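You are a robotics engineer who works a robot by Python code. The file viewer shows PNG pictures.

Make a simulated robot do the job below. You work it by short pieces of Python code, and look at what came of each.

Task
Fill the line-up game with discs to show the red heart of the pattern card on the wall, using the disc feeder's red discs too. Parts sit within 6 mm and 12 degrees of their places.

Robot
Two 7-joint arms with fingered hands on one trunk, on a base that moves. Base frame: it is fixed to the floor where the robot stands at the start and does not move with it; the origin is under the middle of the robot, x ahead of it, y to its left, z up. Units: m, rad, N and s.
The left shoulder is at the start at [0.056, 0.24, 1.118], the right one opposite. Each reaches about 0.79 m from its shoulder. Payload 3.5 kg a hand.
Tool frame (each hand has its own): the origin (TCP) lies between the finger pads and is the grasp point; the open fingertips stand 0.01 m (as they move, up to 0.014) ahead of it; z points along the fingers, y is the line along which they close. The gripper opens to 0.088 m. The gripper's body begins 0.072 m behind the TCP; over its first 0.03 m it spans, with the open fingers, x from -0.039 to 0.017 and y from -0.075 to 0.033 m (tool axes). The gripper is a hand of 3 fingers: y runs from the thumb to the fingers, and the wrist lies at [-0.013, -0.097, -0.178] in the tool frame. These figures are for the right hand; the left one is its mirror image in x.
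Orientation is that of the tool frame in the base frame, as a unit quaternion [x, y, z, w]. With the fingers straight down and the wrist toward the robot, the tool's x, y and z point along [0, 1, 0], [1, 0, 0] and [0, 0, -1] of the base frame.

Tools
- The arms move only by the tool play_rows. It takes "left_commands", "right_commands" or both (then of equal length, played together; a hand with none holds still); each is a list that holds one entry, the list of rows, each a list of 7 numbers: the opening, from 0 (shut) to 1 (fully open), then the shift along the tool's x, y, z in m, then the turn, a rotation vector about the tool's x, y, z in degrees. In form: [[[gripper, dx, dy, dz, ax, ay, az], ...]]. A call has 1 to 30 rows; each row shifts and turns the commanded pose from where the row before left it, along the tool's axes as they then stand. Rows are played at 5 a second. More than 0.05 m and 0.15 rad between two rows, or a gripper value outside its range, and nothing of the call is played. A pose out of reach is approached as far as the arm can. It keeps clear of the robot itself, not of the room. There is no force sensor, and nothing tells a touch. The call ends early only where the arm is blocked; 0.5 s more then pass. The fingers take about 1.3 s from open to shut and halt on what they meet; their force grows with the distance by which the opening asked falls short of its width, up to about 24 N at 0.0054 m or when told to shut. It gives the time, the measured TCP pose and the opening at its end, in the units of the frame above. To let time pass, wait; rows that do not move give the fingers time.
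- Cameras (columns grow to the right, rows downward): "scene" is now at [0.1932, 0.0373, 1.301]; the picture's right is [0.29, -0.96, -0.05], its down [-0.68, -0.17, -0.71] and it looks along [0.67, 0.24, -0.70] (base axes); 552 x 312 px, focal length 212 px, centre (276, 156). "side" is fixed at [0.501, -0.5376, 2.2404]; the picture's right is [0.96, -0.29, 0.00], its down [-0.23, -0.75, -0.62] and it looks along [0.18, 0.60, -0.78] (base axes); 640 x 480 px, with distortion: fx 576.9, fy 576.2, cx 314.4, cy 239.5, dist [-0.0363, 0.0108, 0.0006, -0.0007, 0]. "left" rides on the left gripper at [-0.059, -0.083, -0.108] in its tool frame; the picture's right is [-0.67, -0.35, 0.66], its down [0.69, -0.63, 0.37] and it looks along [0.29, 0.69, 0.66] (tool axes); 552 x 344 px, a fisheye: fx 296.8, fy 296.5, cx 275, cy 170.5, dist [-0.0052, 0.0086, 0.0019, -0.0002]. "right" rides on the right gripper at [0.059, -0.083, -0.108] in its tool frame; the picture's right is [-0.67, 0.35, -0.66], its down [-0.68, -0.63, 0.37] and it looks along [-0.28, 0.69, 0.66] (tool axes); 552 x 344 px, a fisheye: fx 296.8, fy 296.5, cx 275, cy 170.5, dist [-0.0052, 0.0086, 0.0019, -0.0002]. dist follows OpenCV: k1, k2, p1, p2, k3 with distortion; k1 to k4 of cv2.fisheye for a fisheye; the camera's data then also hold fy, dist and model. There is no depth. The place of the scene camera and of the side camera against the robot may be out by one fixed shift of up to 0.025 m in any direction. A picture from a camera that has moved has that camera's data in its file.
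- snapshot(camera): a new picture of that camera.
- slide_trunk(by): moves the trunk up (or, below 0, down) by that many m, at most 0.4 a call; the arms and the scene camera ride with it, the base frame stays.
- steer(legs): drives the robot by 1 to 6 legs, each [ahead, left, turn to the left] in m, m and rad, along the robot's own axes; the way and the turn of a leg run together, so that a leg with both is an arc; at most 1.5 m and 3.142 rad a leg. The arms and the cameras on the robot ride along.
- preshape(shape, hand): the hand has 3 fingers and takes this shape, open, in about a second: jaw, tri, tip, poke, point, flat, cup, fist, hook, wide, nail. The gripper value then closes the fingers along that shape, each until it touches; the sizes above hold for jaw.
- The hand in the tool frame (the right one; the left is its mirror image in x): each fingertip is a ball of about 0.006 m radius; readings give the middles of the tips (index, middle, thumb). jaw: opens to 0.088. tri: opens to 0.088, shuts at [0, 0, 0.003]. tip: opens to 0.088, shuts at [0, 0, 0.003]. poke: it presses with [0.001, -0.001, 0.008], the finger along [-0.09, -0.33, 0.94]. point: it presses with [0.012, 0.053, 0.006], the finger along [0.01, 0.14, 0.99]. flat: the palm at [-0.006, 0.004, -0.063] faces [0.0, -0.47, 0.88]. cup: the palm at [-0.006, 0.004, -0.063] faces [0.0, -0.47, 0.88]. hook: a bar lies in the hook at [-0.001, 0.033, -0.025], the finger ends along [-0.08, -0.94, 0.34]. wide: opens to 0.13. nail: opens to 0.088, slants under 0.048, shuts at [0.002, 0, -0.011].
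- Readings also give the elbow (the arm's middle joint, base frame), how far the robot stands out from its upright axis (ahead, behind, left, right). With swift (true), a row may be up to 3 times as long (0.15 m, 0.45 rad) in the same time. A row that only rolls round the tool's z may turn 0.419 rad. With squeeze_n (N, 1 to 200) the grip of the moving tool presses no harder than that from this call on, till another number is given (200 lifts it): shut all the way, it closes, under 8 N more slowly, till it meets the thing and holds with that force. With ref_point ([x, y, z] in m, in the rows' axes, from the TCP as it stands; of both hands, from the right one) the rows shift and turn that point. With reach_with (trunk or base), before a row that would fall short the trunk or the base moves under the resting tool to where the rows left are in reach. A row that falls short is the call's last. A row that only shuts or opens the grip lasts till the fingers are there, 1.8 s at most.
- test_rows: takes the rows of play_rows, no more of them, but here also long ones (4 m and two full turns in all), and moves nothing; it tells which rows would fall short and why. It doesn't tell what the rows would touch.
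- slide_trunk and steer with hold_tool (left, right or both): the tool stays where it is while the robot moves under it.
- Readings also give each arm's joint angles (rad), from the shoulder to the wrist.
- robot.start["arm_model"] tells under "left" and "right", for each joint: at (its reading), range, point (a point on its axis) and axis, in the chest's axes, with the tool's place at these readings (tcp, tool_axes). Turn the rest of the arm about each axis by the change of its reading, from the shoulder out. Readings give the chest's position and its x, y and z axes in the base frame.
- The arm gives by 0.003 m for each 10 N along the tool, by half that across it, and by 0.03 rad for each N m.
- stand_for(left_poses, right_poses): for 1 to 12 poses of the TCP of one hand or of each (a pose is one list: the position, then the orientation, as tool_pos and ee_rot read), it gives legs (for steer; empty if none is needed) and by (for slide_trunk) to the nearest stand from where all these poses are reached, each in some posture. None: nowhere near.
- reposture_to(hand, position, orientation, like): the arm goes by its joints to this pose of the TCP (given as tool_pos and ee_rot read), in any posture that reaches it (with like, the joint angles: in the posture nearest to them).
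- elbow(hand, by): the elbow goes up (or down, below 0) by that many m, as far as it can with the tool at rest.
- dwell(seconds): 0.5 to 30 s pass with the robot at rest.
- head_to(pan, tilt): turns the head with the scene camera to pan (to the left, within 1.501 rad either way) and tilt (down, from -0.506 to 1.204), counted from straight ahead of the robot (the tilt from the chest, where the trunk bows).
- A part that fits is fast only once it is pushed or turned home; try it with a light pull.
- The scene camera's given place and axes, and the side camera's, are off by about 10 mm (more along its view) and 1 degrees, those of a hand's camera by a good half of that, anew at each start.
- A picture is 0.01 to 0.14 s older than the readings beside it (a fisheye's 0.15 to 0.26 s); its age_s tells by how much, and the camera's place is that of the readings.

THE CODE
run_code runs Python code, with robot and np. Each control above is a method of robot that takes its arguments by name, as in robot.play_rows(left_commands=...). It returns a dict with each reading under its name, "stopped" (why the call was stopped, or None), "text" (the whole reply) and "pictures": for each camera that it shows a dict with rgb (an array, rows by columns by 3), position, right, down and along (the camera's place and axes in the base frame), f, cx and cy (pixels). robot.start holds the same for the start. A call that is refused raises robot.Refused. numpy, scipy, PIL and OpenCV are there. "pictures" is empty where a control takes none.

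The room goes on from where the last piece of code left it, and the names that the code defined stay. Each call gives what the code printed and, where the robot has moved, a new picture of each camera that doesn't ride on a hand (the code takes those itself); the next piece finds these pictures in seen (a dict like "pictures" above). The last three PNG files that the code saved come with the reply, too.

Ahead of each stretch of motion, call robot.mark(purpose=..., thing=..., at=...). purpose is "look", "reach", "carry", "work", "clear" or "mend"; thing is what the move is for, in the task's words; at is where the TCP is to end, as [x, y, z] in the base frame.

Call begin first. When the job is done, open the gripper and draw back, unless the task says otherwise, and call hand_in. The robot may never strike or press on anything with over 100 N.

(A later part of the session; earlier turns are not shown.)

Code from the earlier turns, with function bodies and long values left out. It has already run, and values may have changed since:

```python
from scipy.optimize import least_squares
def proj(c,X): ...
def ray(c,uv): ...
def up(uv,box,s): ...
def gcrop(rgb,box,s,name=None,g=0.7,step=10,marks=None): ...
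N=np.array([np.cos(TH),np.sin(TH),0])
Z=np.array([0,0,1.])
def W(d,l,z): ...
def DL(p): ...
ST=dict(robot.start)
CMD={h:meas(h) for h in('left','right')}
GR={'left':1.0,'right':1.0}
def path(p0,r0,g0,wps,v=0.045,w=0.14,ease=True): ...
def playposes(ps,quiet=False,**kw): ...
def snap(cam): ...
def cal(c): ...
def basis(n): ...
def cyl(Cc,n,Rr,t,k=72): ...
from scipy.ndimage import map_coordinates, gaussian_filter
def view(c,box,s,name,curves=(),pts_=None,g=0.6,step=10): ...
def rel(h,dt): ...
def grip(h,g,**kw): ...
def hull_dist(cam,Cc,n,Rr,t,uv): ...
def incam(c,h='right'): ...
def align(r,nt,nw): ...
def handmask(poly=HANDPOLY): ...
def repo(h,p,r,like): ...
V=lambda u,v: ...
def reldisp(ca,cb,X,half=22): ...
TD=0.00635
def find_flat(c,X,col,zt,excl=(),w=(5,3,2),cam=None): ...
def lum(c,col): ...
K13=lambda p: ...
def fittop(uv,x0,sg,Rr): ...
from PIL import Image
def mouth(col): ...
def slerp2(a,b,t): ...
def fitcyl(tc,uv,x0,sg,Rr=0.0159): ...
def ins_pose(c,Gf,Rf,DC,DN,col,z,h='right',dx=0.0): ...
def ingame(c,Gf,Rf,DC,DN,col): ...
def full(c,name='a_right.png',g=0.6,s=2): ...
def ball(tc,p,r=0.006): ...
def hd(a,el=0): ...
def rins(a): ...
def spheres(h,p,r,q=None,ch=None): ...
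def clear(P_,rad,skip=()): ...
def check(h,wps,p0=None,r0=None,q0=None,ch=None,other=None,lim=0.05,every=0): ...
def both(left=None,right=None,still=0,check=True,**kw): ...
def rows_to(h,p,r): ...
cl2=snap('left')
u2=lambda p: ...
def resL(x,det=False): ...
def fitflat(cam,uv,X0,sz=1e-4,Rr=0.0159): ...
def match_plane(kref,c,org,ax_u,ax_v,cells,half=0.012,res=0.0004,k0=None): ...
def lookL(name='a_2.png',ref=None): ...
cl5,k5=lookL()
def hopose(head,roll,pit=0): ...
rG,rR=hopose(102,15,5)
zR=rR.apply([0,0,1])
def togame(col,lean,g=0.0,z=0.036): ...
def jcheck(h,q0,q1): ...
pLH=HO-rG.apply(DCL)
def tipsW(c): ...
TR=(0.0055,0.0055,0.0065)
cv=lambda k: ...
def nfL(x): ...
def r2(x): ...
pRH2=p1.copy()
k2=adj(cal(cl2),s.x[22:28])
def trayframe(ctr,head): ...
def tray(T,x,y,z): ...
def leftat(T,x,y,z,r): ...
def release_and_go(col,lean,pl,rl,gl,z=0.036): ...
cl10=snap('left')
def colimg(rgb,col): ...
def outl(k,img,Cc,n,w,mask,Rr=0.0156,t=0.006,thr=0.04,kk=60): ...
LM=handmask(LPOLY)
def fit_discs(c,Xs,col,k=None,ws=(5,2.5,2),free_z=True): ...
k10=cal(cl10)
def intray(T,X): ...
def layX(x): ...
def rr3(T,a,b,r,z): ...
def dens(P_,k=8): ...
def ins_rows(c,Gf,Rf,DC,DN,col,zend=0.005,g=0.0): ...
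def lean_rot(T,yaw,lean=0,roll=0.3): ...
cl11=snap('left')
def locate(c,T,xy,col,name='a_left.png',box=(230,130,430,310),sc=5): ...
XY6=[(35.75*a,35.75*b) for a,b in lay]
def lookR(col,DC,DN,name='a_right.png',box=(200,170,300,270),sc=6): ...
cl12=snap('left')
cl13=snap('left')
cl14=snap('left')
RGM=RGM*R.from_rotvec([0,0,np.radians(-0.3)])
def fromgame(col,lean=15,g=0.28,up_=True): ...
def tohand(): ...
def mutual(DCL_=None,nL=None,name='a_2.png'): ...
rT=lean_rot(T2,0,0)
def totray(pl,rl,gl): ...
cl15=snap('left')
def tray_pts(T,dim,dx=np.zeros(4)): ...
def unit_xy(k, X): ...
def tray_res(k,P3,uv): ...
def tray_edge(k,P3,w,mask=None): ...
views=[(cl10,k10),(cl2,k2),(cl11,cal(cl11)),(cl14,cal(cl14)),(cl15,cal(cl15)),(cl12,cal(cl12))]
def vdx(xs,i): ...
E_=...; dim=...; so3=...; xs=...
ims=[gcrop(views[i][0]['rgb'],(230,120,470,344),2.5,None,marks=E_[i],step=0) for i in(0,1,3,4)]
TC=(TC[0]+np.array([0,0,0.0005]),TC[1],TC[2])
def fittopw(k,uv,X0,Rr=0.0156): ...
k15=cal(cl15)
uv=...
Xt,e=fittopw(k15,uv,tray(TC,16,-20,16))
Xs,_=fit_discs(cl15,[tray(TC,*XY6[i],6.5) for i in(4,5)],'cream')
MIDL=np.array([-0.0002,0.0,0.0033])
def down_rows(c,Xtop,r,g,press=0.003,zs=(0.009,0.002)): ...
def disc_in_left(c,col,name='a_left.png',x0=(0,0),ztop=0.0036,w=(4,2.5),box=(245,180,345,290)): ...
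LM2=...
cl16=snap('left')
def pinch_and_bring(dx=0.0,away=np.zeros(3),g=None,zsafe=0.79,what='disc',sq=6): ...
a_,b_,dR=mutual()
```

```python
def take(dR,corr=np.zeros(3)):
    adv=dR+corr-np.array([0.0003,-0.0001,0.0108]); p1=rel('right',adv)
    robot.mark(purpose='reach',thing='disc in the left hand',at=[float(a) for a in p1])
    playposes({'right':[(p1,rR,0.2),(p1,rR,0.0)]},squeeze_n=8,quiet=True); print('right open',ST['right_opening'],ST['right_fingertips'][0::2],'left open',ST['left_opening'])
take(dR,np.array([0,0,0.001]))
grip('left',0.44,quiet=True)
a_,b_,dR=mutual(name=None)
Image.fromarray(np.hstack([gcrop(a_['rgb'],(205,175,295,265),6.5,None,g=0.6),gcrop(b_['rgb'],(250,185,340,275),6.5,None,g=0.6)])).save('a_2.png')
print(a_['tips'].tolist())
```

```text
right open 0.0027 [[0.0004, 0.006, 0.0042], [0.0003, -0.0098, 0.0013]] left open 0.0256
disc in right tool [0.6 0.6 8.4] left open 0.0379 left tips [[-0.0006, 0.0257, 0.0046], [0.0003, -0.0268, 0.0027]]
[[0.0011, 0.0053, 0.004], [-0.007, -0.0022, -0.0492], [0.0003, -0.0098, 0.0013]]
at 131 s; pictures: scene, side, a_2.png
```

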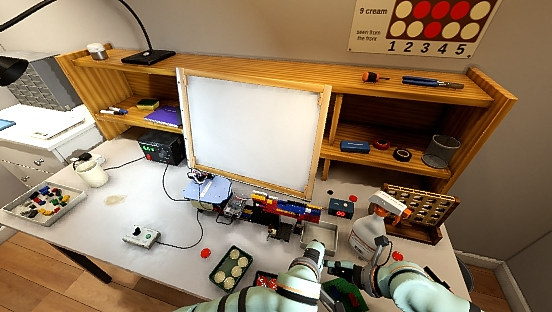

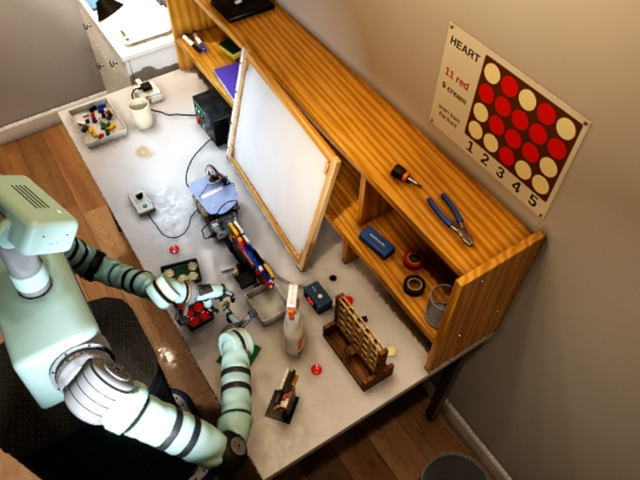

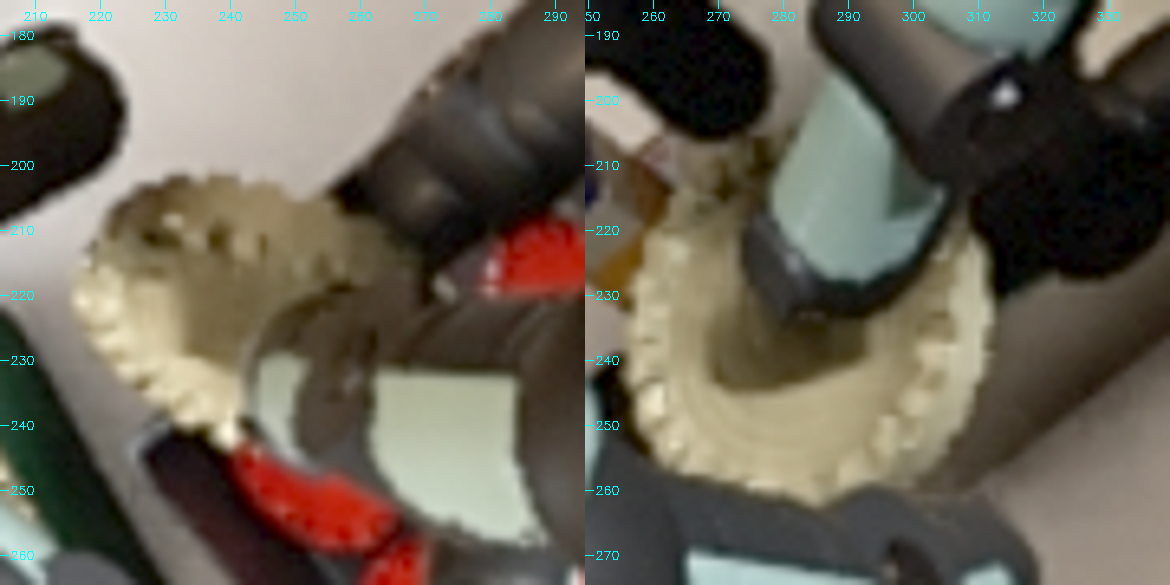

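```python
uR=np.array([up(p,(205,175),6.5) for p in [(215,177),(165,178),(120,205),(92,245),(75,295),(88,340),(125,385),(175,422),(230,447),(275,184),(325,197),(385,225),(415,260)]]).reshape(-1,2)
uL=np.array([up((p[0]-585,p[1]),(250,185),6.5) for p in [(685,175),(655,225),(632,285),(622,350),(632,415),(665,465),(725,492),(800,503),(915,480),(955,435),(982,375),(993,310),(985,250)]]).reshape(-1,2)
kR=cal(a_); kL=cal(b_); tcR=incam(a_)
def nf(x): return np.array([x[3],1,x[4]])/np.linalg.norm([x[3],1,x[4]])
def r3(x):
    Cw=a_['tp']+a_['tr'].apply(x[:3]); nw=a_['tr'].apply(nf(x)); o=x[5:8]
    return np.r_[hull_dist(tcR,x[:3],nf(x),0.0156,0.0062,uR)/0.5,hull_dist(kL,Cw+o,nw,0.0156,0.0062,uL)/0.5,o/0.0015,(proj(kR,tipsW(b_)[0]-o)[0]-np.ravel(up((70,108),(205,175),6.5)))/1.5,(proj(kL,tipsW(a_)[2]+o)[0]-np.ravel(up((850-585,232),(250,185),6.5)))/1.5]
s3=least_squares(r3,np.r_[0,-0.002,0.012,0,0.15,0,0,0],x_scale=[.001]*3+[.03,.03]+[.001]*3,loss='soft_l1'); x=s3.x; print('stereo',(x[:3]*1000).round(1),nf(x).round(3),(x[5:]*1000).round(1),s3.fun.round(1))
def fit_held(c,uv,x0=None,Rr=0.0156,tips=None):
    tc=incam(c); t=c['tips'] if tips is None else tips; m=(t[0]+t[2])/2+[0,0.0005,0]; ln=(t[0]-t[2])/(t[0]-t[2])[1]
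    x0=np.r_[m[0],m[1],0.0108,0,0.1] if x0 is None else x0
    so=least_squares(lambda x:np.r_[hull_dist(tc,x[:3],nf(x),Rr,0.0062,uv)/0.5,(x[:3]-m)@nf(x)/0.0004,(x[3]-ln[0]*0.5)/0.06,(x[4]-(ln[2]+0.1)/2)/0.06],x0,x_scale=[.001]*3+[.03,.03],loss='soft_l1')
    return so.x,nf(so.x),(so.fun[:len(uv)]*0.5).round(1)
x1,n1,e=fit_held(a_,uR); print('mono',(x1[:3]*1000).round(1),n1.round(3),e)
```

```text
stereo [ 1.6 -2.7 11.3] [0.109 0.994 0.021] [-0.3 -0.2 -0.4] [-0.7  0.3 -0.7  0.7  0.  -0.4 -0.1  0.2 -0.3 -0.2  0.6  1.  -2.3  0.2 -1.  -0.6  0.9  2.1  1.2 -3.  -3.6  0.6  0.4 -0.1  0.  -0.2 -0.2 -0.1 -0.3 -0.3  0.1
 -1.1 -0.4]
mono [ 1.3 -2.  12.5] [0.098 0.995 0.025] [-0.4  0.1 -0.4  0.4  0.  -0.1 -0.   0.1 -0.2 -0.1  0.3  0.7 -0.9]
at 131 s; pictures: none, as the robot has not moved
```

```python
DC=np.array([0.0014,-0.0023,0.012]); DN=np.array([0.1,0.995,0.023]); DN/=np.linalg.norm(DN)
def togame2(col,DC,DN,lean=15,z=0.0215,g=0.0):
    rI=align(rins(lean),DN,RGM.apply([1,0,0])); m=mouth(col)-rI.apply(DC); l=DL(m)[1]; p0=CMD['right'][0]
    return [(p0-0.045*zR,rR,g),(W(0.585,0.04,0.925),slerp2(rR,rI,0.3),g),(W(0.665,min(-0.075,l*0.6-0.03),0.98),slerp2(rR,rI,0.65),g),(W(0.80,min(-0.055,l),0.985),slerp2(rR,rI,0.95),g),(m+(z+0.012)*Z,rI,g,0.035),(m+z*Z,rI,g,0.012)]
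IDX=np.array([-0.0003,0.0247,0.0036]); THB=np.array([0.0002,-0.0250,0.003]); offL=W(-0.003,-0.0002,0.001)
FL=4.0
rD=lean_rot(TC,0,0,roll=6); print('index above thumb',(rD.apply(IDX-THB))[2])
pl=tray(TC,-41.5,16.8,FL+6.35+6.7+9)-rD.apply(THB)+offL
robot.mark(purpose='carry',thing='cream disc to column 5',at=[float(a) for a in mouth(5)+0.033*Z])
both(left=totray(pl,rD,0.42),right=togame2(5,DC,DN),still=2)
cr,Gf,Rf,p=lookR(5,DC,DN); print(cr['tips'].tolist())
def looktray(T,xy,col,name='a_left.png',box=(220,110,470,344),sc=4):
    c=snap('left'); k=cal(c); Xs,pts_=fit_discs(c,[tray(T,x,y,FL+3.2) for x,y in xy],col,k)
    print('discs',intray(T,Xs)[:,:2].tolist(),[len(p) for p in pts_],'index, thumb',intray(T,tipsW(c)[[0,2]]).tolist())
    if name: view(k,box,sc,name,curves=[cyl(X,Z,0.0157,TD)[0] for X in Xs]+[ball(k,tipsW(c)[t],TR[t]) for t in(0,2)]+[dens(rr3(T,55.6,38.2,5,21))],g=0.55)
    return c,Xs
cl_,Xs=looktray(TC,[XY6[i] for i in(4,0,1,3,5)],'cream')
```

```text
index above thumb -0.005791777761623343
left n 18 t 135.2 dlz [0.534  0.4573 0.767 ] err mm [ 4.   3.  -0.6] deg [ 0.16  0.09 -0.2 ] open 0.0363 j [ 0.1   1.03 -0.69  2.05  0.68 -1.06  1.03]
right n 18 t 135.2 dlz [ 0.859  -0.1616  0.956 ] err mm [ 1.1  0.1 -0.2] deg [ 0.16 -0.05  0.01] open 0.0018 j [ 1.07  0.93 -0.87  0.98  1.59 -0.97  0.65]
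game fit: off mm [ 0.5 -0.  -1.6] rot deg [ 0.01  0.   -0.09] n 331 rms 0.3
disc vs mouth mm [ 1.1  0.2 22.9] yaw,tilt deg [ 0.1 -0.2]
[[0.0011, 0.0053, 0.004], [-0.007, -0.0022, -0.0492], [0.0017, -0.0069, 0.0024]]
discs [[-35.8, 19.1], [35.8, 17.9], [33.7, -15.2], [1.5, -15.8], [-34.8, -15.6]] [43, 7, 44, 42, 58] index, thumb [[8.4, 19.8, 19.8], [-41.6, 19.1, 26.8]]
at 135 s; pictures: scene, side, a_right.png, a_left.png
```

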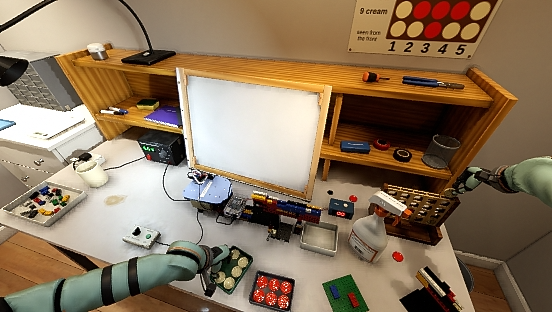

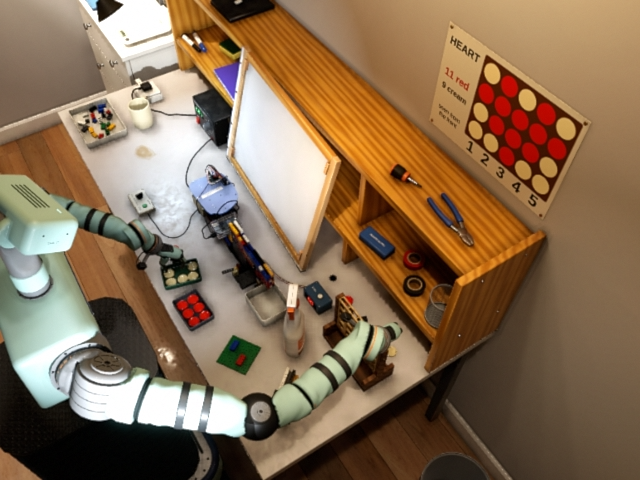

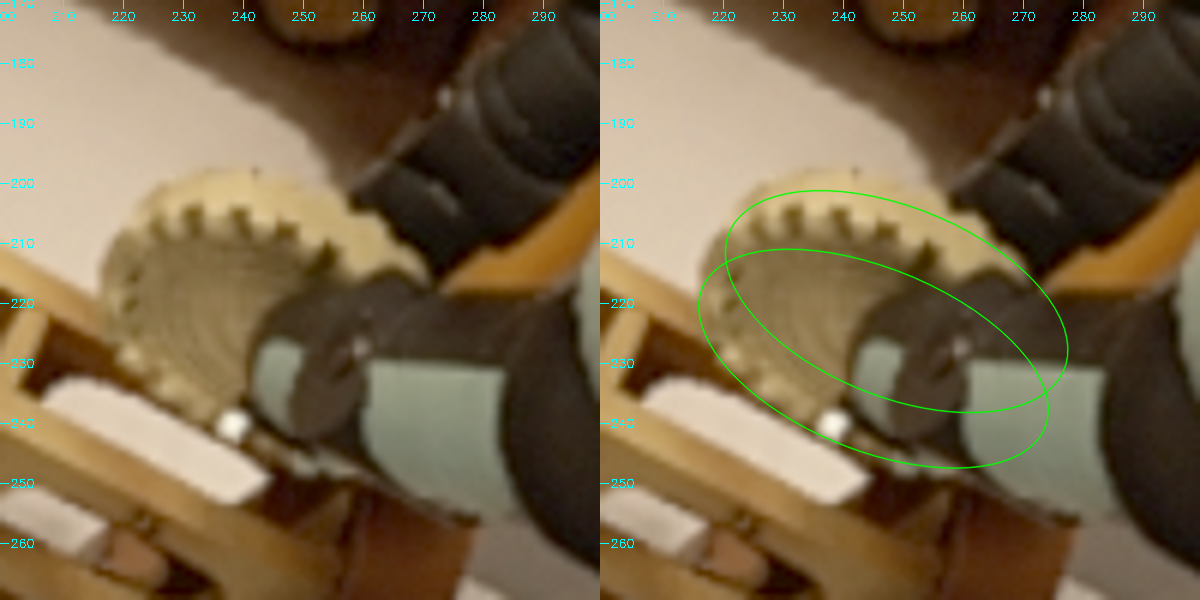

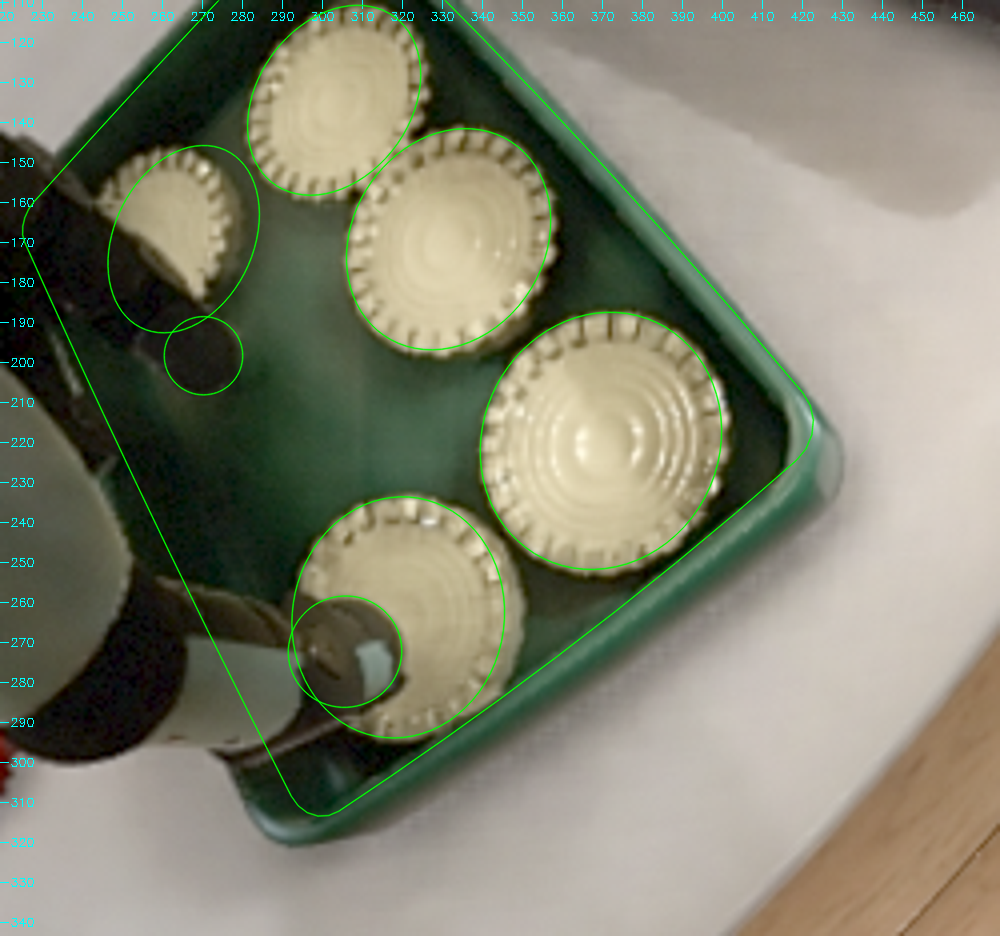

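```python
def P6(pp): return np.array([up(p,(200,170),6) for p in pp]).reshape(-1,2)
x1,DN,e=fit_held(cr,P6([(215,168),(170,180),(130,210),(108,250),(100,295),(112,340),(145,385),(190,420),(265,170),(320,185),(365,212),(405,250),(428,280),(300,472)])); DC=x1[:3]; print((DC*1000).round(1),DN.round(3),e)
ingame(cr,Gf,Rf,DC,DN,5)
p1,r1=ins_pose(cr,Gf,Rf,DC,DN,5,0.0185)
rD=lean_rot(TC,0,0,roll=-6); off=CMD['left'][0]-cl_['tp']; ZD=FL+6.35+6.6
th=lambda x,y,z:(tray(TC,x,y,z)-rD.apply(THB)+off,rD,0.42)
pl=[th(-41.5,19,ZD+4),th(-41.5,19,ZD-2.2),th(-40,19,ZD-2.4),th(-30,19,ZD-2.4),th(-19.5,19,ZD-2.4),th(-19,19,ZD-2.4),th(-19,19,ZD+4)]
rP=lean_rot(TC,0,0); pl+=[(leftat(TC,-8,19,ZD+5,rP)+off,slerp2(rD,rP,0.7),0.42),(leftat(TC,-13.5,19,ZD+4,rP)+off,rP,0.42)]
robot.mark(purpose='work',thing='cream disc in the corner of its tray',at=[float(a) for a in pl[-1][0]])
playposes({'left':pl+pl[-1:],'right':[(p1,r1,0.0)]})
cr,Gf,Rf,p=lookR(5,DC,DN); print(cr['tips'].tolist())
cl_,Xs=looktray(TC,[(-13.5,19),(37,21),(33.7,-15.2),(1.5,-15.8),(-34.8,-15.6)],'cream')
```

```text
[ 1.8 -0.9 13.7] [-0.062  0.996  0.067] [-0.4 -0.4  0.8 -0.1 -0.2  0.2  0.1 -0.5 -0.   0.5  0.3 -0.2 -0.3  0.1]
disc vs mouth mm [ 2.6  0.8 21.3] yaw,tilt deg [-8.2 -5. ]
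Traceback (most recent call last):
  File "code128", line 11, in <module>
    playposes({'left':pl+pl[-1:],'right':[(p1,r1,0.0)]})
    ~~~~~~~~~^^^^^^^^^^^^^^^^^^^^^^^^^^^^^^^^^^^^^^^^^^^
  File "code8", line 47, in playposes
    r=upd(robot.play_rows(**a,**kw)); LOG.append(r['text'])
          ~~~~~~~~~~~~~~~^^^^^^^^^^
Refused: row 1 steps farther than a row can; nothing moved
at 135 s; pictures: scene, side
```

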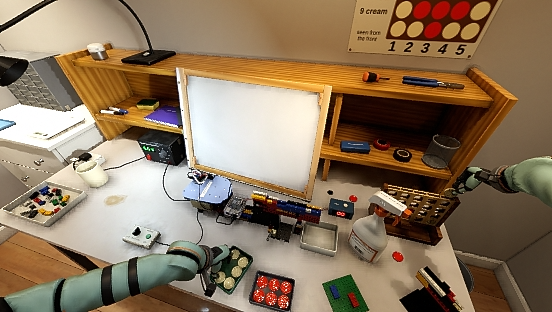

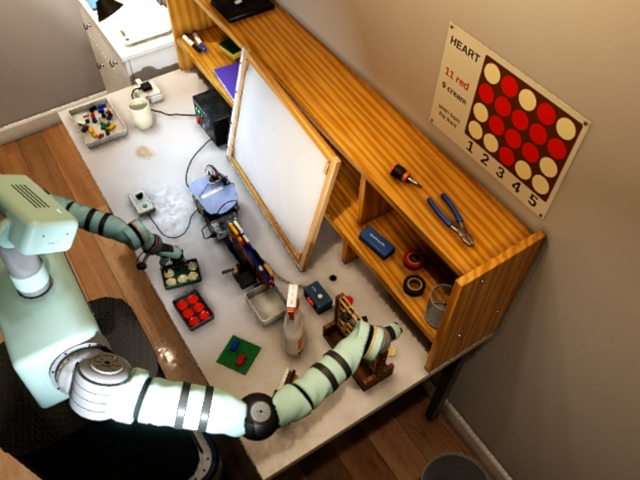

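```python
def subdiv(h,ps):
    p,r=CMD[h]; g=GR[h]; out=[]
    for q,s_,g2 in ps:
        n=int(np.ceil(max(np.linalg.norm(q-p)/0.048,(r.inv()*s_).magnitude()/0.145,1e-6)))
        out+=[(p+(q-p)*(i+1)/n,slerp2(r,s_,(i+1)/n),g+(g2-g)*(i+1)/n) for i in range(n)]; p,r,g=q,s_,g2
    return out
def pp(left=None,right=None,**kw): return playposes({h:subdiv(h,v) for h,v in(('left',left),('right',right)) if v},**kw)
pp(left=pl+pl[-1:],right=[(p1,r1,0.0)])
cr,Gf,Rf,p=lookR(5,DC,DN); print(cr['tips'].tolist())
cl_,Xs=looktray(TC,[(-13.5,19),(37,21),(33.7,-15.2),(1.5,-15.8),(-34.8,-15.6)],'cream')
```

```text
left n 11 t 137.5 dlz [0.5341 0.4558 0.7654] err mm [1.8 2.5 0.3] deg [-0.22 -0.08 -0.19] open 0.0347 j [ 0.02  1.02 -0.67  2.05  0.5  -0.92  1.05]
right n 11 t 137.5 dlz [ 0.8552 -0.1629  0.9542] err mm [ 0.3 -0.5  0.8] deg [ 0.02 -0.23  0.1 ] open 0.0016 j [ 1.    0.94 -0.8   1.    1.65 -0.88  0.39]
game fit: off mm [-0.8 -0.   0.2] rot deg [-0.02  0.    0.03] n 326 rms 0.27
disc vs mouth mm [ 0.3 -0.7 17.6] yaw,tilt deg [-0.3  0.1]
[[0.0011, 0.0053, 0.004], [-0.007, -0.0022, -0.0492], [0.0017, -0.0069, 0.0024]]
discs [[-13.5, 19.0], [40.7, 22.3], [39.2, -16.5], [4.2, -15.9], [-32.4, -15.4]] [3, 10, 45, 23, 15] index, thumb [[9.5, 18.3, 20.9], [-40.0, 17.7, 22.1]]
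at 138 s; pictures: scene, side, a_right.png, a_left.png
```

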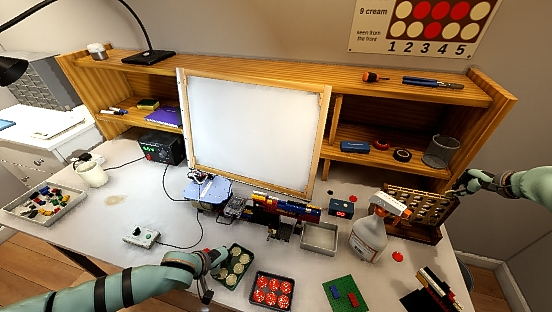

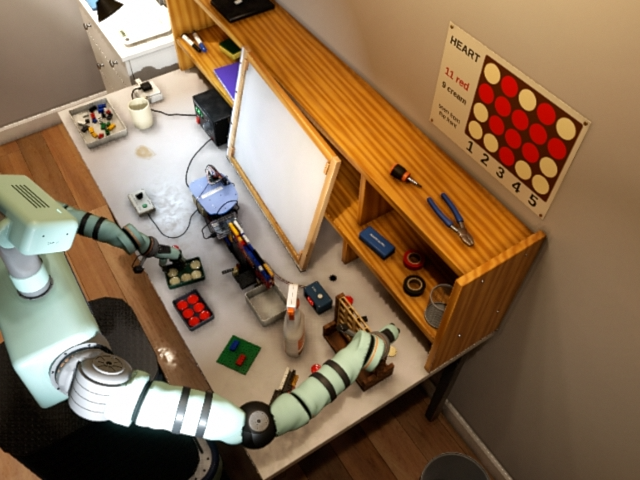

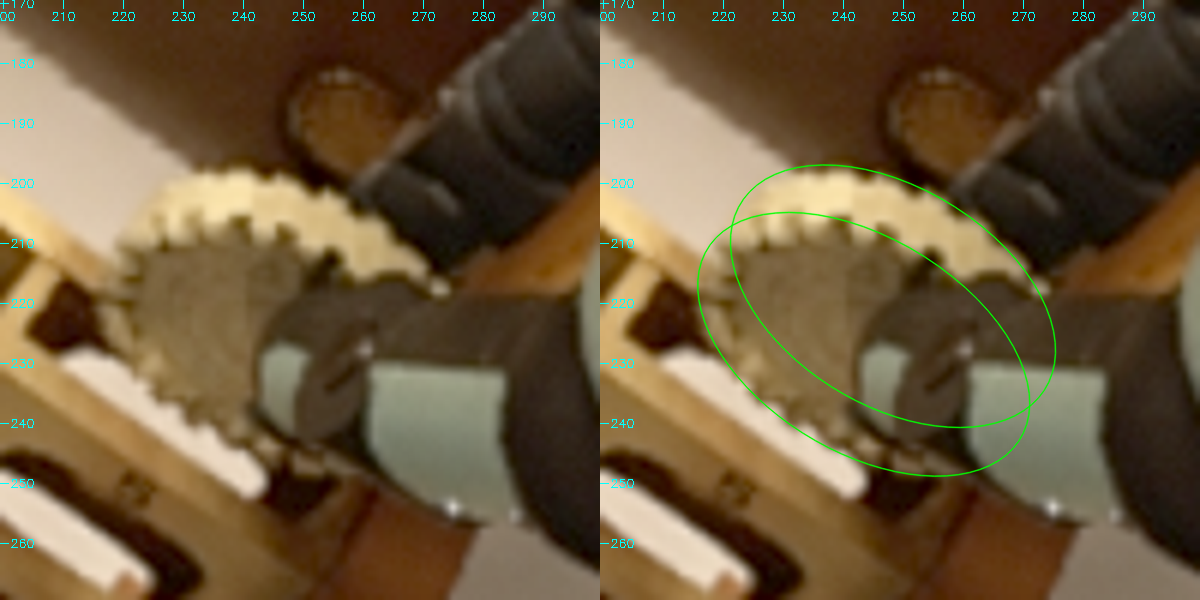

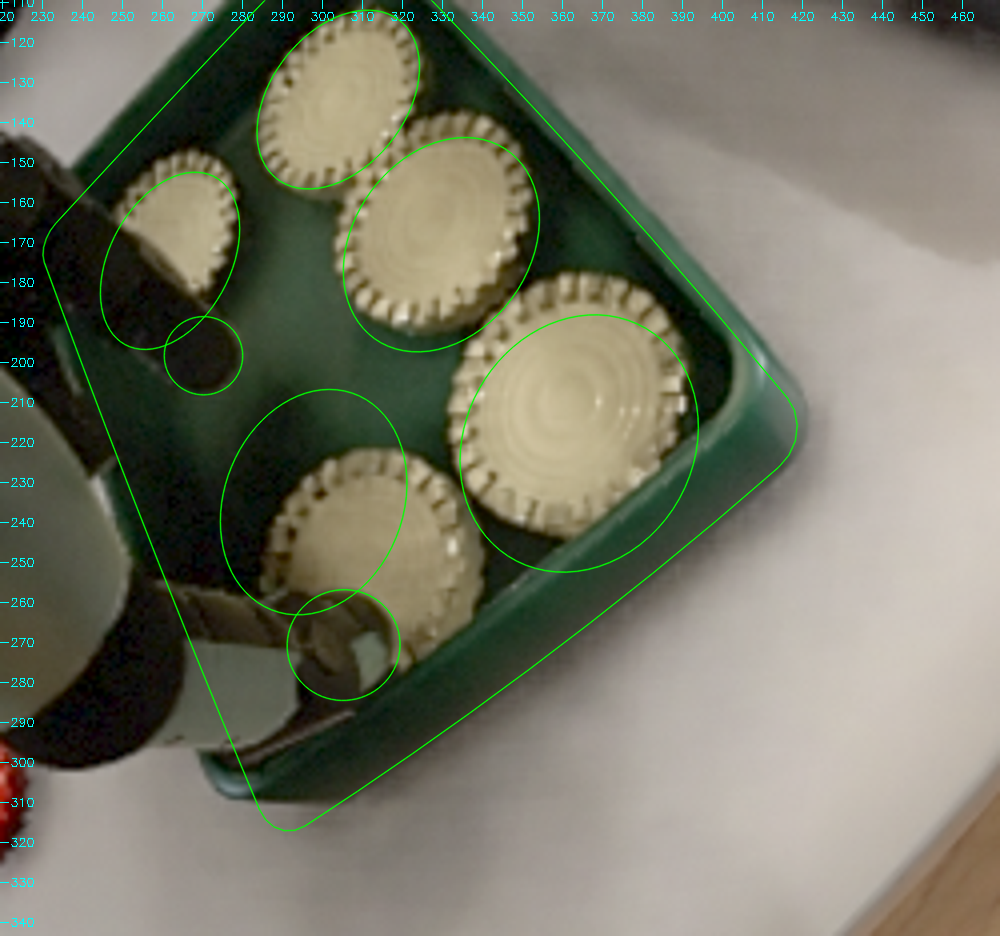

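```python
def fit_tray(c,T,w=(8,4,2.5),sz=0.001,name=None):
    k=cal(c); x=np.zeros(4)
    for w_ in w:
        E=tray_edge(k,tray_pts(T,DIM,x)[0],w_)
        x=least_squares(lambda x:np.r_[tray_res(k,tray_pts(T,DIM,x)[0],E)/0.6,x[2]/sz,x[3]/0.1,x[:2]/0.02],x,x_scale=[.001,.001,.001,.01],loss='cauchy').x
    T_=tray_pts(T,DIM,x)[1]; print('tray moved',intray(T,T_[0]).tolist(),np.degrees(x[3]).round(1),len(E)); return T_
DIM=np.array([59.0,41.9,7.5,21,58.3,41.0])
Tg=(tray(TC,8,1,0),TC[1],TC[2]); Tn=fit_tray(cl_,Tg,sz=1e-4)
k=cal(cl_); Xs,pts_=fit_discs(cl_,[tray(TC,x,y,FL+3.2) for x,y in[(-27,19),(45,21),(41,-16),(9,-16),(-26.5,-15)]],'cream',k,ws=(6,3,2)); print(intray(TC,Xs),intray(Tn,Xs),[len(p) for p in pts_],intray(Tn,tipsW(cl_)[[0,2]]))
view(k,(220,80,440,320),4.5,'a_left.png',curves=[cyl(X,Z,0.0157,TD)[0] for X in Xs]+[dens(rr3(Tn,55.6,38.2,5,21)),dens(rr3(Tn,59,41.9,7.5,20))],g=0.5)
```

```text
tray moved [[1.2, 0.6, 0.0]] -0.1 70
[[-26.   17.4   7.2]
 [ 45.2  21.2   7.2]
 [ 39.2 -16.5   7.2]
 [  9.3 -16.9   7.2]
 [-26.6 -16.9   7.2]] [[-35.2  15.8   7.2]
 [ 36.   19.7   7.2]
 [ 30.1 -18.    7.2]
 [  0.1 -18.5   7.2]
 [-35.8 -18.5   7.2]] [34, 13, 45, 43, 52] [[  0.3  16.8  20.8]
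 [-49.2  16.1  22.1]]
at 138 s; pictures: a_left.png
```

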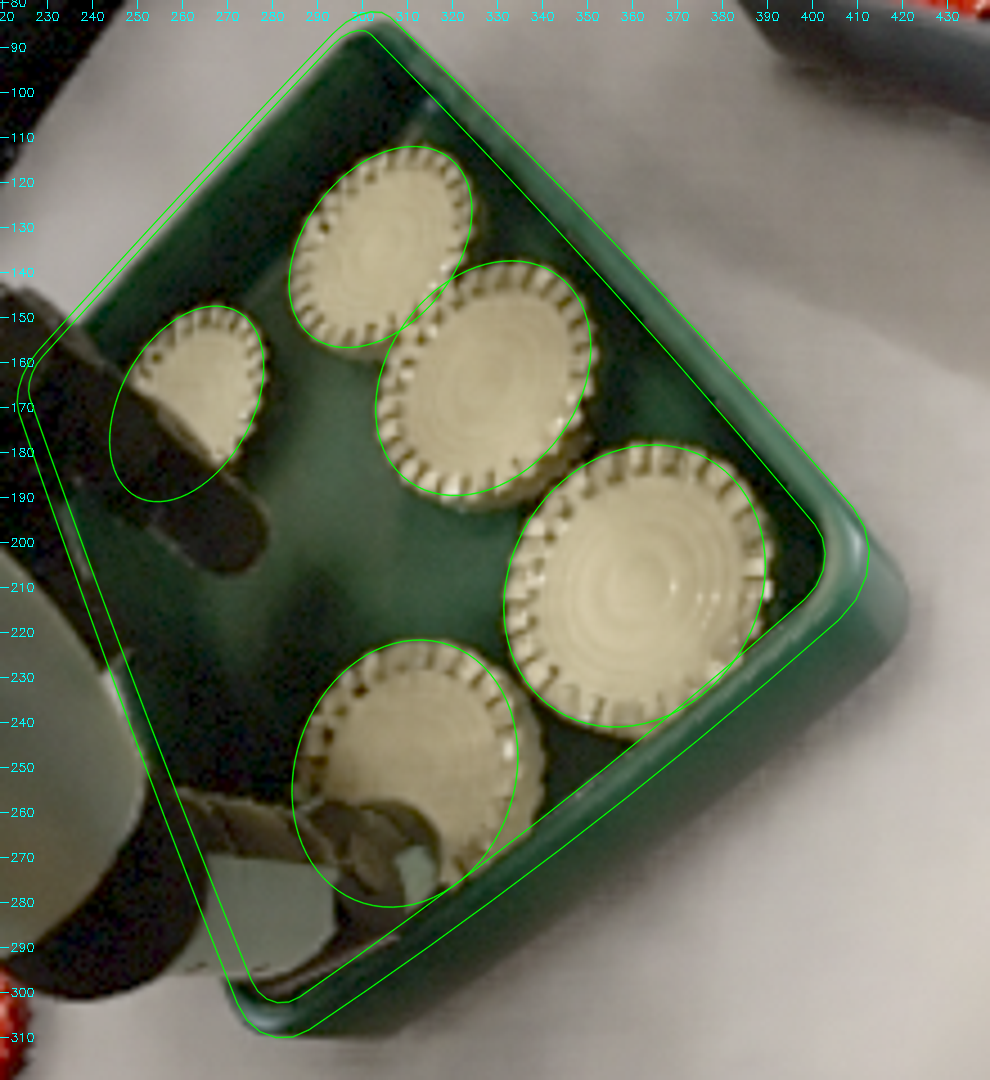

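```python
TC=Tn
def sep(g): return (13.0+87.5*g)*1e-3
def tipsL(g): s_=sep(g)/2; return np.array([-0.0003,s_-0.0002,0.0036]),np.array([0.0002,-s_-0.0002,0.003])
off=CMD['left'][0]-cl_['tp']; rD=lean_rot(TC,0,0,roll=6.6); ZF=FL+6.7
ix=lambda x,y,z,g,r:(tray(TC,x,y,z)-r.apply(tipsL(g)[0])+off,r,g)
XI=8.5; YI=16.0
pl=[ix(XI,YI,ZF+6,0.43,rD),ix(XI,YI,ZF+1,0.43,rD),ix(XI,YI,ZF-3,0.43,rD)]+[ix(XI,YI,ZF-3,g,rD) for g in(0.38,0.31,0.24,0.18,0.18)]
rP=lean_rot(TC,0,0)
pl+=[ix(XI,YI,ZF+3,0.18,rD),ix(XI+1,YI,ZF+6,0.30,slerp2(rD,rP,0.3)),ix(XI+2,YI,ZF+9,0.42,rP)]
p1,r1=ins_pose(cr,Gf,Rf,DC,DN,5,0.0); pr=[(p1+z*Z,r1,0.0) for z in(0.0165,0.012,0.006)]
robot.mark(purpose='work',thing='cream disc in the corner of its tray',at=[float(a) for a in pl[-1][0]])
pp(left=pl+pl[-1:],right=pr,squeeze_n=7)
cr,Gf,Rf,p=lookR(5,DC,DN); print(cr['tips'].tolist())
cl_,Xs=looktray(TC,[(-14,16),(36,19.7),(30,-18),(0,-18.5),(-35.8,-18.5)],'cream',box=(220,80,470,320))
```

```text
left n 12 t 140.3 dlz [0.5454 0.4535 0.7628] err mm [ 2.9  2.9 -0.5] deg [ 0.43 -0.07 -0.25] open 0.037 j [ 0.06  1.   -0.68  2.02  0.53 -0.94  1.03]
right n 12 t 140.3 dlz [ 0.8552 -0.1615  0.9411] err mm [ 0.5  0.3 -0.7] deg [ 0.04 -0.22  0.02] open 0.0032 j [ 0.99  0.92 -0.8   0.98  1.66 -0.87  0.35]
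game fit: off mm [ 1.1  1.  -1.6] rot deg [ 0.03 -0.01 -0.07] n 303 rms 0.29
disc vs mouth mm [-1.6 -0.2  6.5] yaw,tilt deg [ 0.2 -0. ]
[[0.0011, 0.0053, 0.004], [-0.007, -0.0022, -0.0492], [-0.0005, -0.009, 0.0023]]
discs [[-17.1, 15.0], [36.0, 19.7], [29.0, -17.5], [-0.0, -18.8], [-35.8, -18.5]] [17, 1, 10, 9, 6] index, thumb [[10.7, 16.4, 20.0], [-37.6, 16.7, 20.9]]
at 140 s; pictures: scene, side, a_right.png, a_left.png
```

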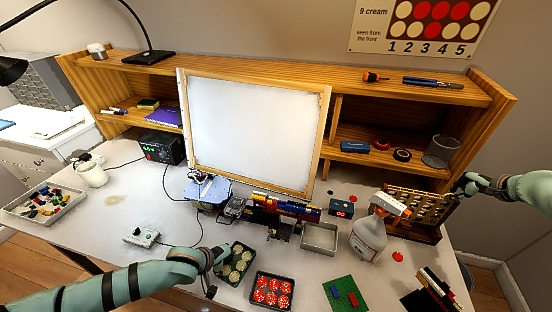

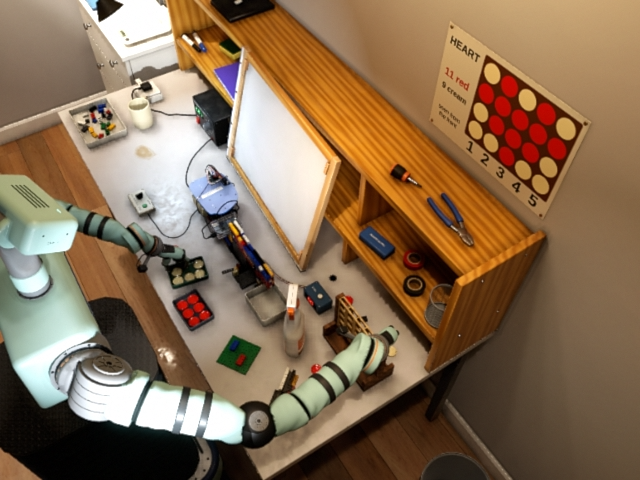

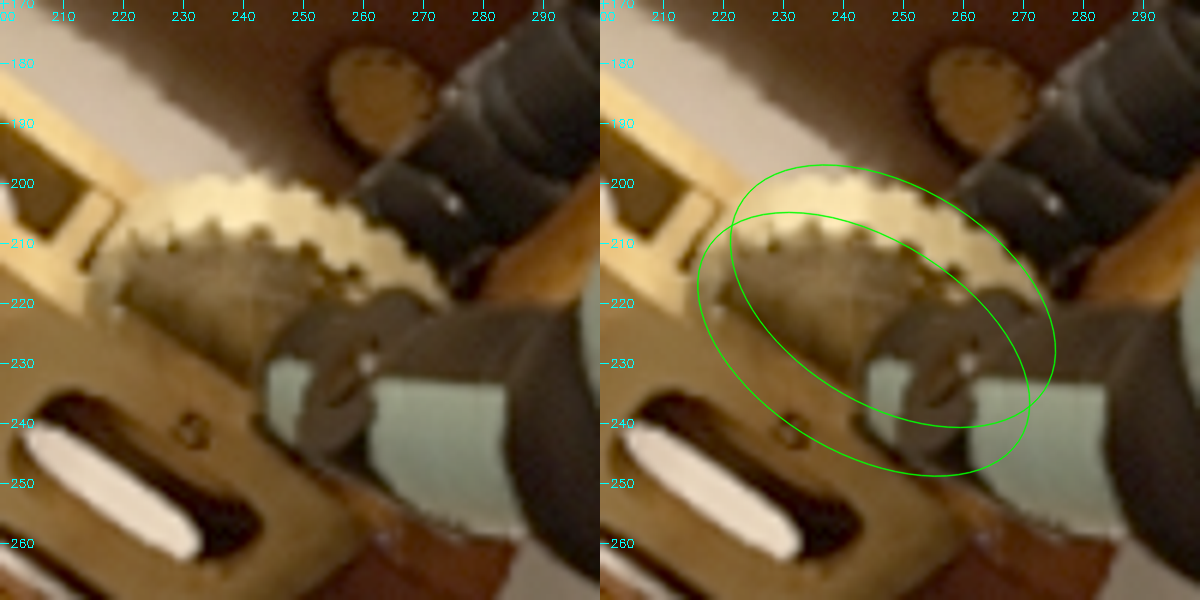

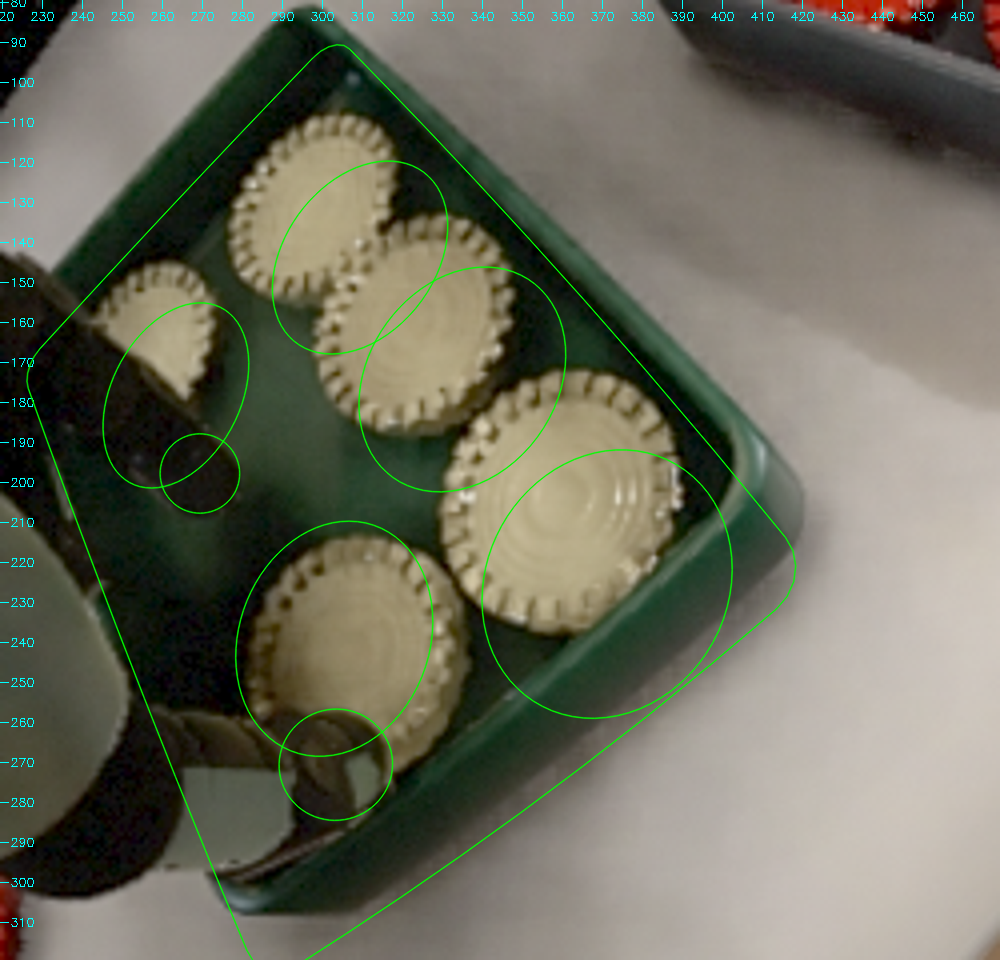

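```python
def survey(c,T,shift_,xy,col,name='a_left.png',box=(220,80,470,320),sc=4):
    Tn=fit_tray(c,(tray(T,shift_[0],shift_[1],0),T[1],T[2]),sz=1e-4); k=cal(c)
    Xs,pts_=fit_discs(c,[tray(Tn,x,y,FL+3.2) for x,y in xy],col,k,ws=(7,3,2)); print('discs',intray(Tn,Xs)[:,:2].tolist(),[len(p) for p in pts_],'index, thumb',intray(Tn,tipsW(c)[[0,2]]).tolist(),'tray at',DL(Tn[0]).round(4),np.degrees(np.arctan2(Tn[1][1],Tn[1][0])).round(1))
    if name: view(k,box,sc,name,curves=[cyl(X,Z,0.0157,TD)[0] for X in Xs]+[dens(rr3(Tn,55.6,38.2,5,21)),dens(rr3(Tn,59,41.9,7.5,20))],g=0.5)
    return Tn,Xs
Tn,Xs=survey(cl_,TC,(12,0),[(-33,15),(36,19.7),(30,-18),(0,-18.5),(-35.8,-18.5)],'cream')
```

```text
tray moved [[0.6, 0.4, -1.3]] 2.0 92
discs [[-31.4, 15.7], [39.6, 20.6], [33.4, -17.5], [1.5, -18.1], [-35.2, -18.6]] [42, 12, 46, 45, 51] index, thumb [[-1.4, 16.1, 21.2], [-49.7, 18.0, 22.1]] tray at [0.5667 0.4315 0.739 ] 3.9
at 140 s; pictures: a_left.png
```

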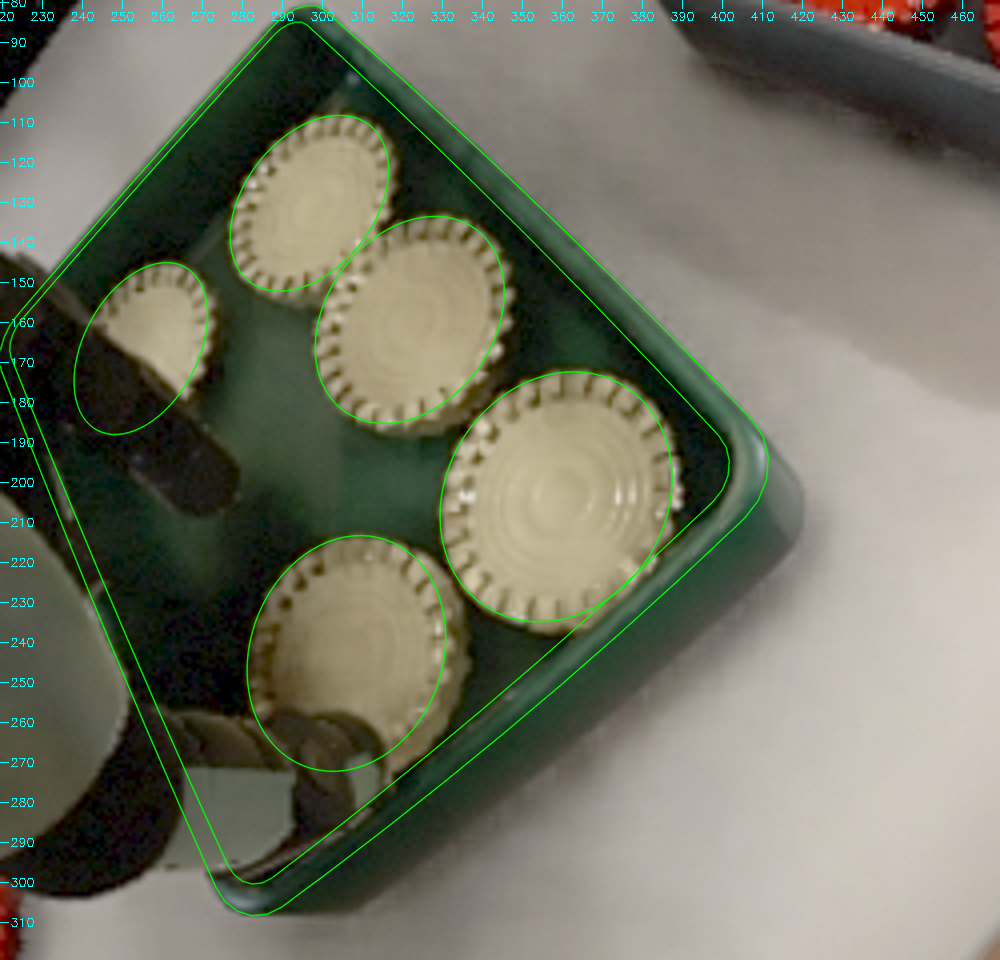

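```python
def fit_tray(c,T,w=(8,4,2.5),sz=None):
    k=cal(c); x=np.zeros(3); ex_=lambda x:np.array([x[0],x[1],0,x[2]])
    for w_ in w:
        E=tray_edge(k,tray_pts(T,DIM,ex_(x))[0],w_)
        x=least_squares(lambda x:np.r_[tray_res(k,tray_pts(T,DIM,ex_(x))[0],E)/0.6,x[2]/0.1,x[:2]/0.02],x,x_scale=[.001,.001,.01],loss='cauchy').x
    T_=tray_pts(T,DIM,ex_(x))[1]; print('tray moved',intray(T,T_[0]).tolist(),np.degrees(x[2]).round(1),len(E)); return T_
TC,Xs=survey(cl_,TC,(12,0),[(-33,15),(36,19.7),(30,-18),(0,-18.5),(-35.8,-18.5)],'cream',name=None)
off=CMD['left'][0]-cl_['tp']; xd,yd,_=intray(TC,Xs[0])[0]; xt=intray(TC,tipsW(cl_)[2])[0,0]
def rollfor(g,dz): return np.degrees((dz-0.6)*1e-3/sep(g))
ixd=lambda x,y,z,g,dz:ix(x,y,z,g,lean_rot(TC,0,0,roll=rollfor(g,dz)))
XI=xt+0.5+sep(0.12)*1e3
pl=[ixd(XI+13,yd,ZD+4,0.27,1.5),ixd(XI,yd,ZD+3,0.12,2.6),ixd(XI,yd,ZD+0.5,0.12,2.6),ixd(XI,yd,ZD-2.2,0.12,2.6)]+[ixd(XI,yd,ZD-2.2,g,2.6) for g in(0.16,0.23,0.30,0.38,0.38)]+[ixd(XI,yd,ZD+4,0.38,2.0),ixd(xd+24.5,yd,ZD+4,0.42,0.6)]
pRH2=pRH2+0.002*zR
def home(col):
    p0,r0=CMD['right']; w=fromgame(col,up_=False)[:-1]+[(pRH2,rR,0.28,0.035)]
    return [(p0,r0,0.12),(p0+0.002*Z,r0,0.2),(p0+0.006*Z,r0,0.22)]+path(p0+0.006*Z,r0,0.22,[(p0+0.03*Z-0.004*N,r0,0.24)]+w)
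robot.mark(purpose='work',thing='cream disc in the corner of its tray',at=[float(a) for a in pl[-1][0]])
pp(left=pl,right=home(5),squeeze_n=7)
cl_=snap('left'); TC,Xs=survey(cl_,TC,(-22,0),[(xd+22,yd),(38,20),(32,-17.5),(1,-18.5),(-35.5,-18.5)],'cream')
cs=snap('scene'); gcrop(cs['rgb'],(370,165,490,265),6,'a_scene.png',step=20,g=0.5)
```

```text
tray moved [[0.3, 0.4, 0.0]] 2.0 93
discs [[-31.9, 15.3], [38.4, 20.1], [32.3, -17.9], [0.7, -18.4], [-35.8, -18.9]] [42, 12, 46, 43, 48] index, thumb [[-1.0, 16.0, 20.0], [-49.3, 18.0, 20.9]] tray at [0.5664 0.4316 0.7402] 3.9
left n 20 t 145.3 dlz [0.5363 0.4528 0.7647] err mm [ 1.2  2.5 -0.6] deg [-0.01  0.16  0.09] open 0.0389 j [ 0.02  0.99 -0.66  2.05  0.49 -0.97  1.07]
right n 20 t 145.3 dlz [0.5832 0.1812 0.8595] err mm [-1.8 -0.7 -0.6] deg [-0.06  0.19 -0.01] open 0.0253 j [ 0.6   0.75 -1.06  1.86  1.26 -0.7   2.63]
tray moved [[3.3, 2.0, 0.0]] 3.0 64
discs [[-9.9, 15.3], [35.5, 22.1], [28.2, -17.1], [-4.6, -17.9], [-35.8, -19.1]] [3, 11, 35, 39, 18] index, thumb [[10.7, 11.6, 20.9], [-40.2, 14.5, 22.5]] tray at [0.5484 0.4372 0.7402] 6.9
at 145 s; pictures: scene, side, a_left.png, a_scene.png
```

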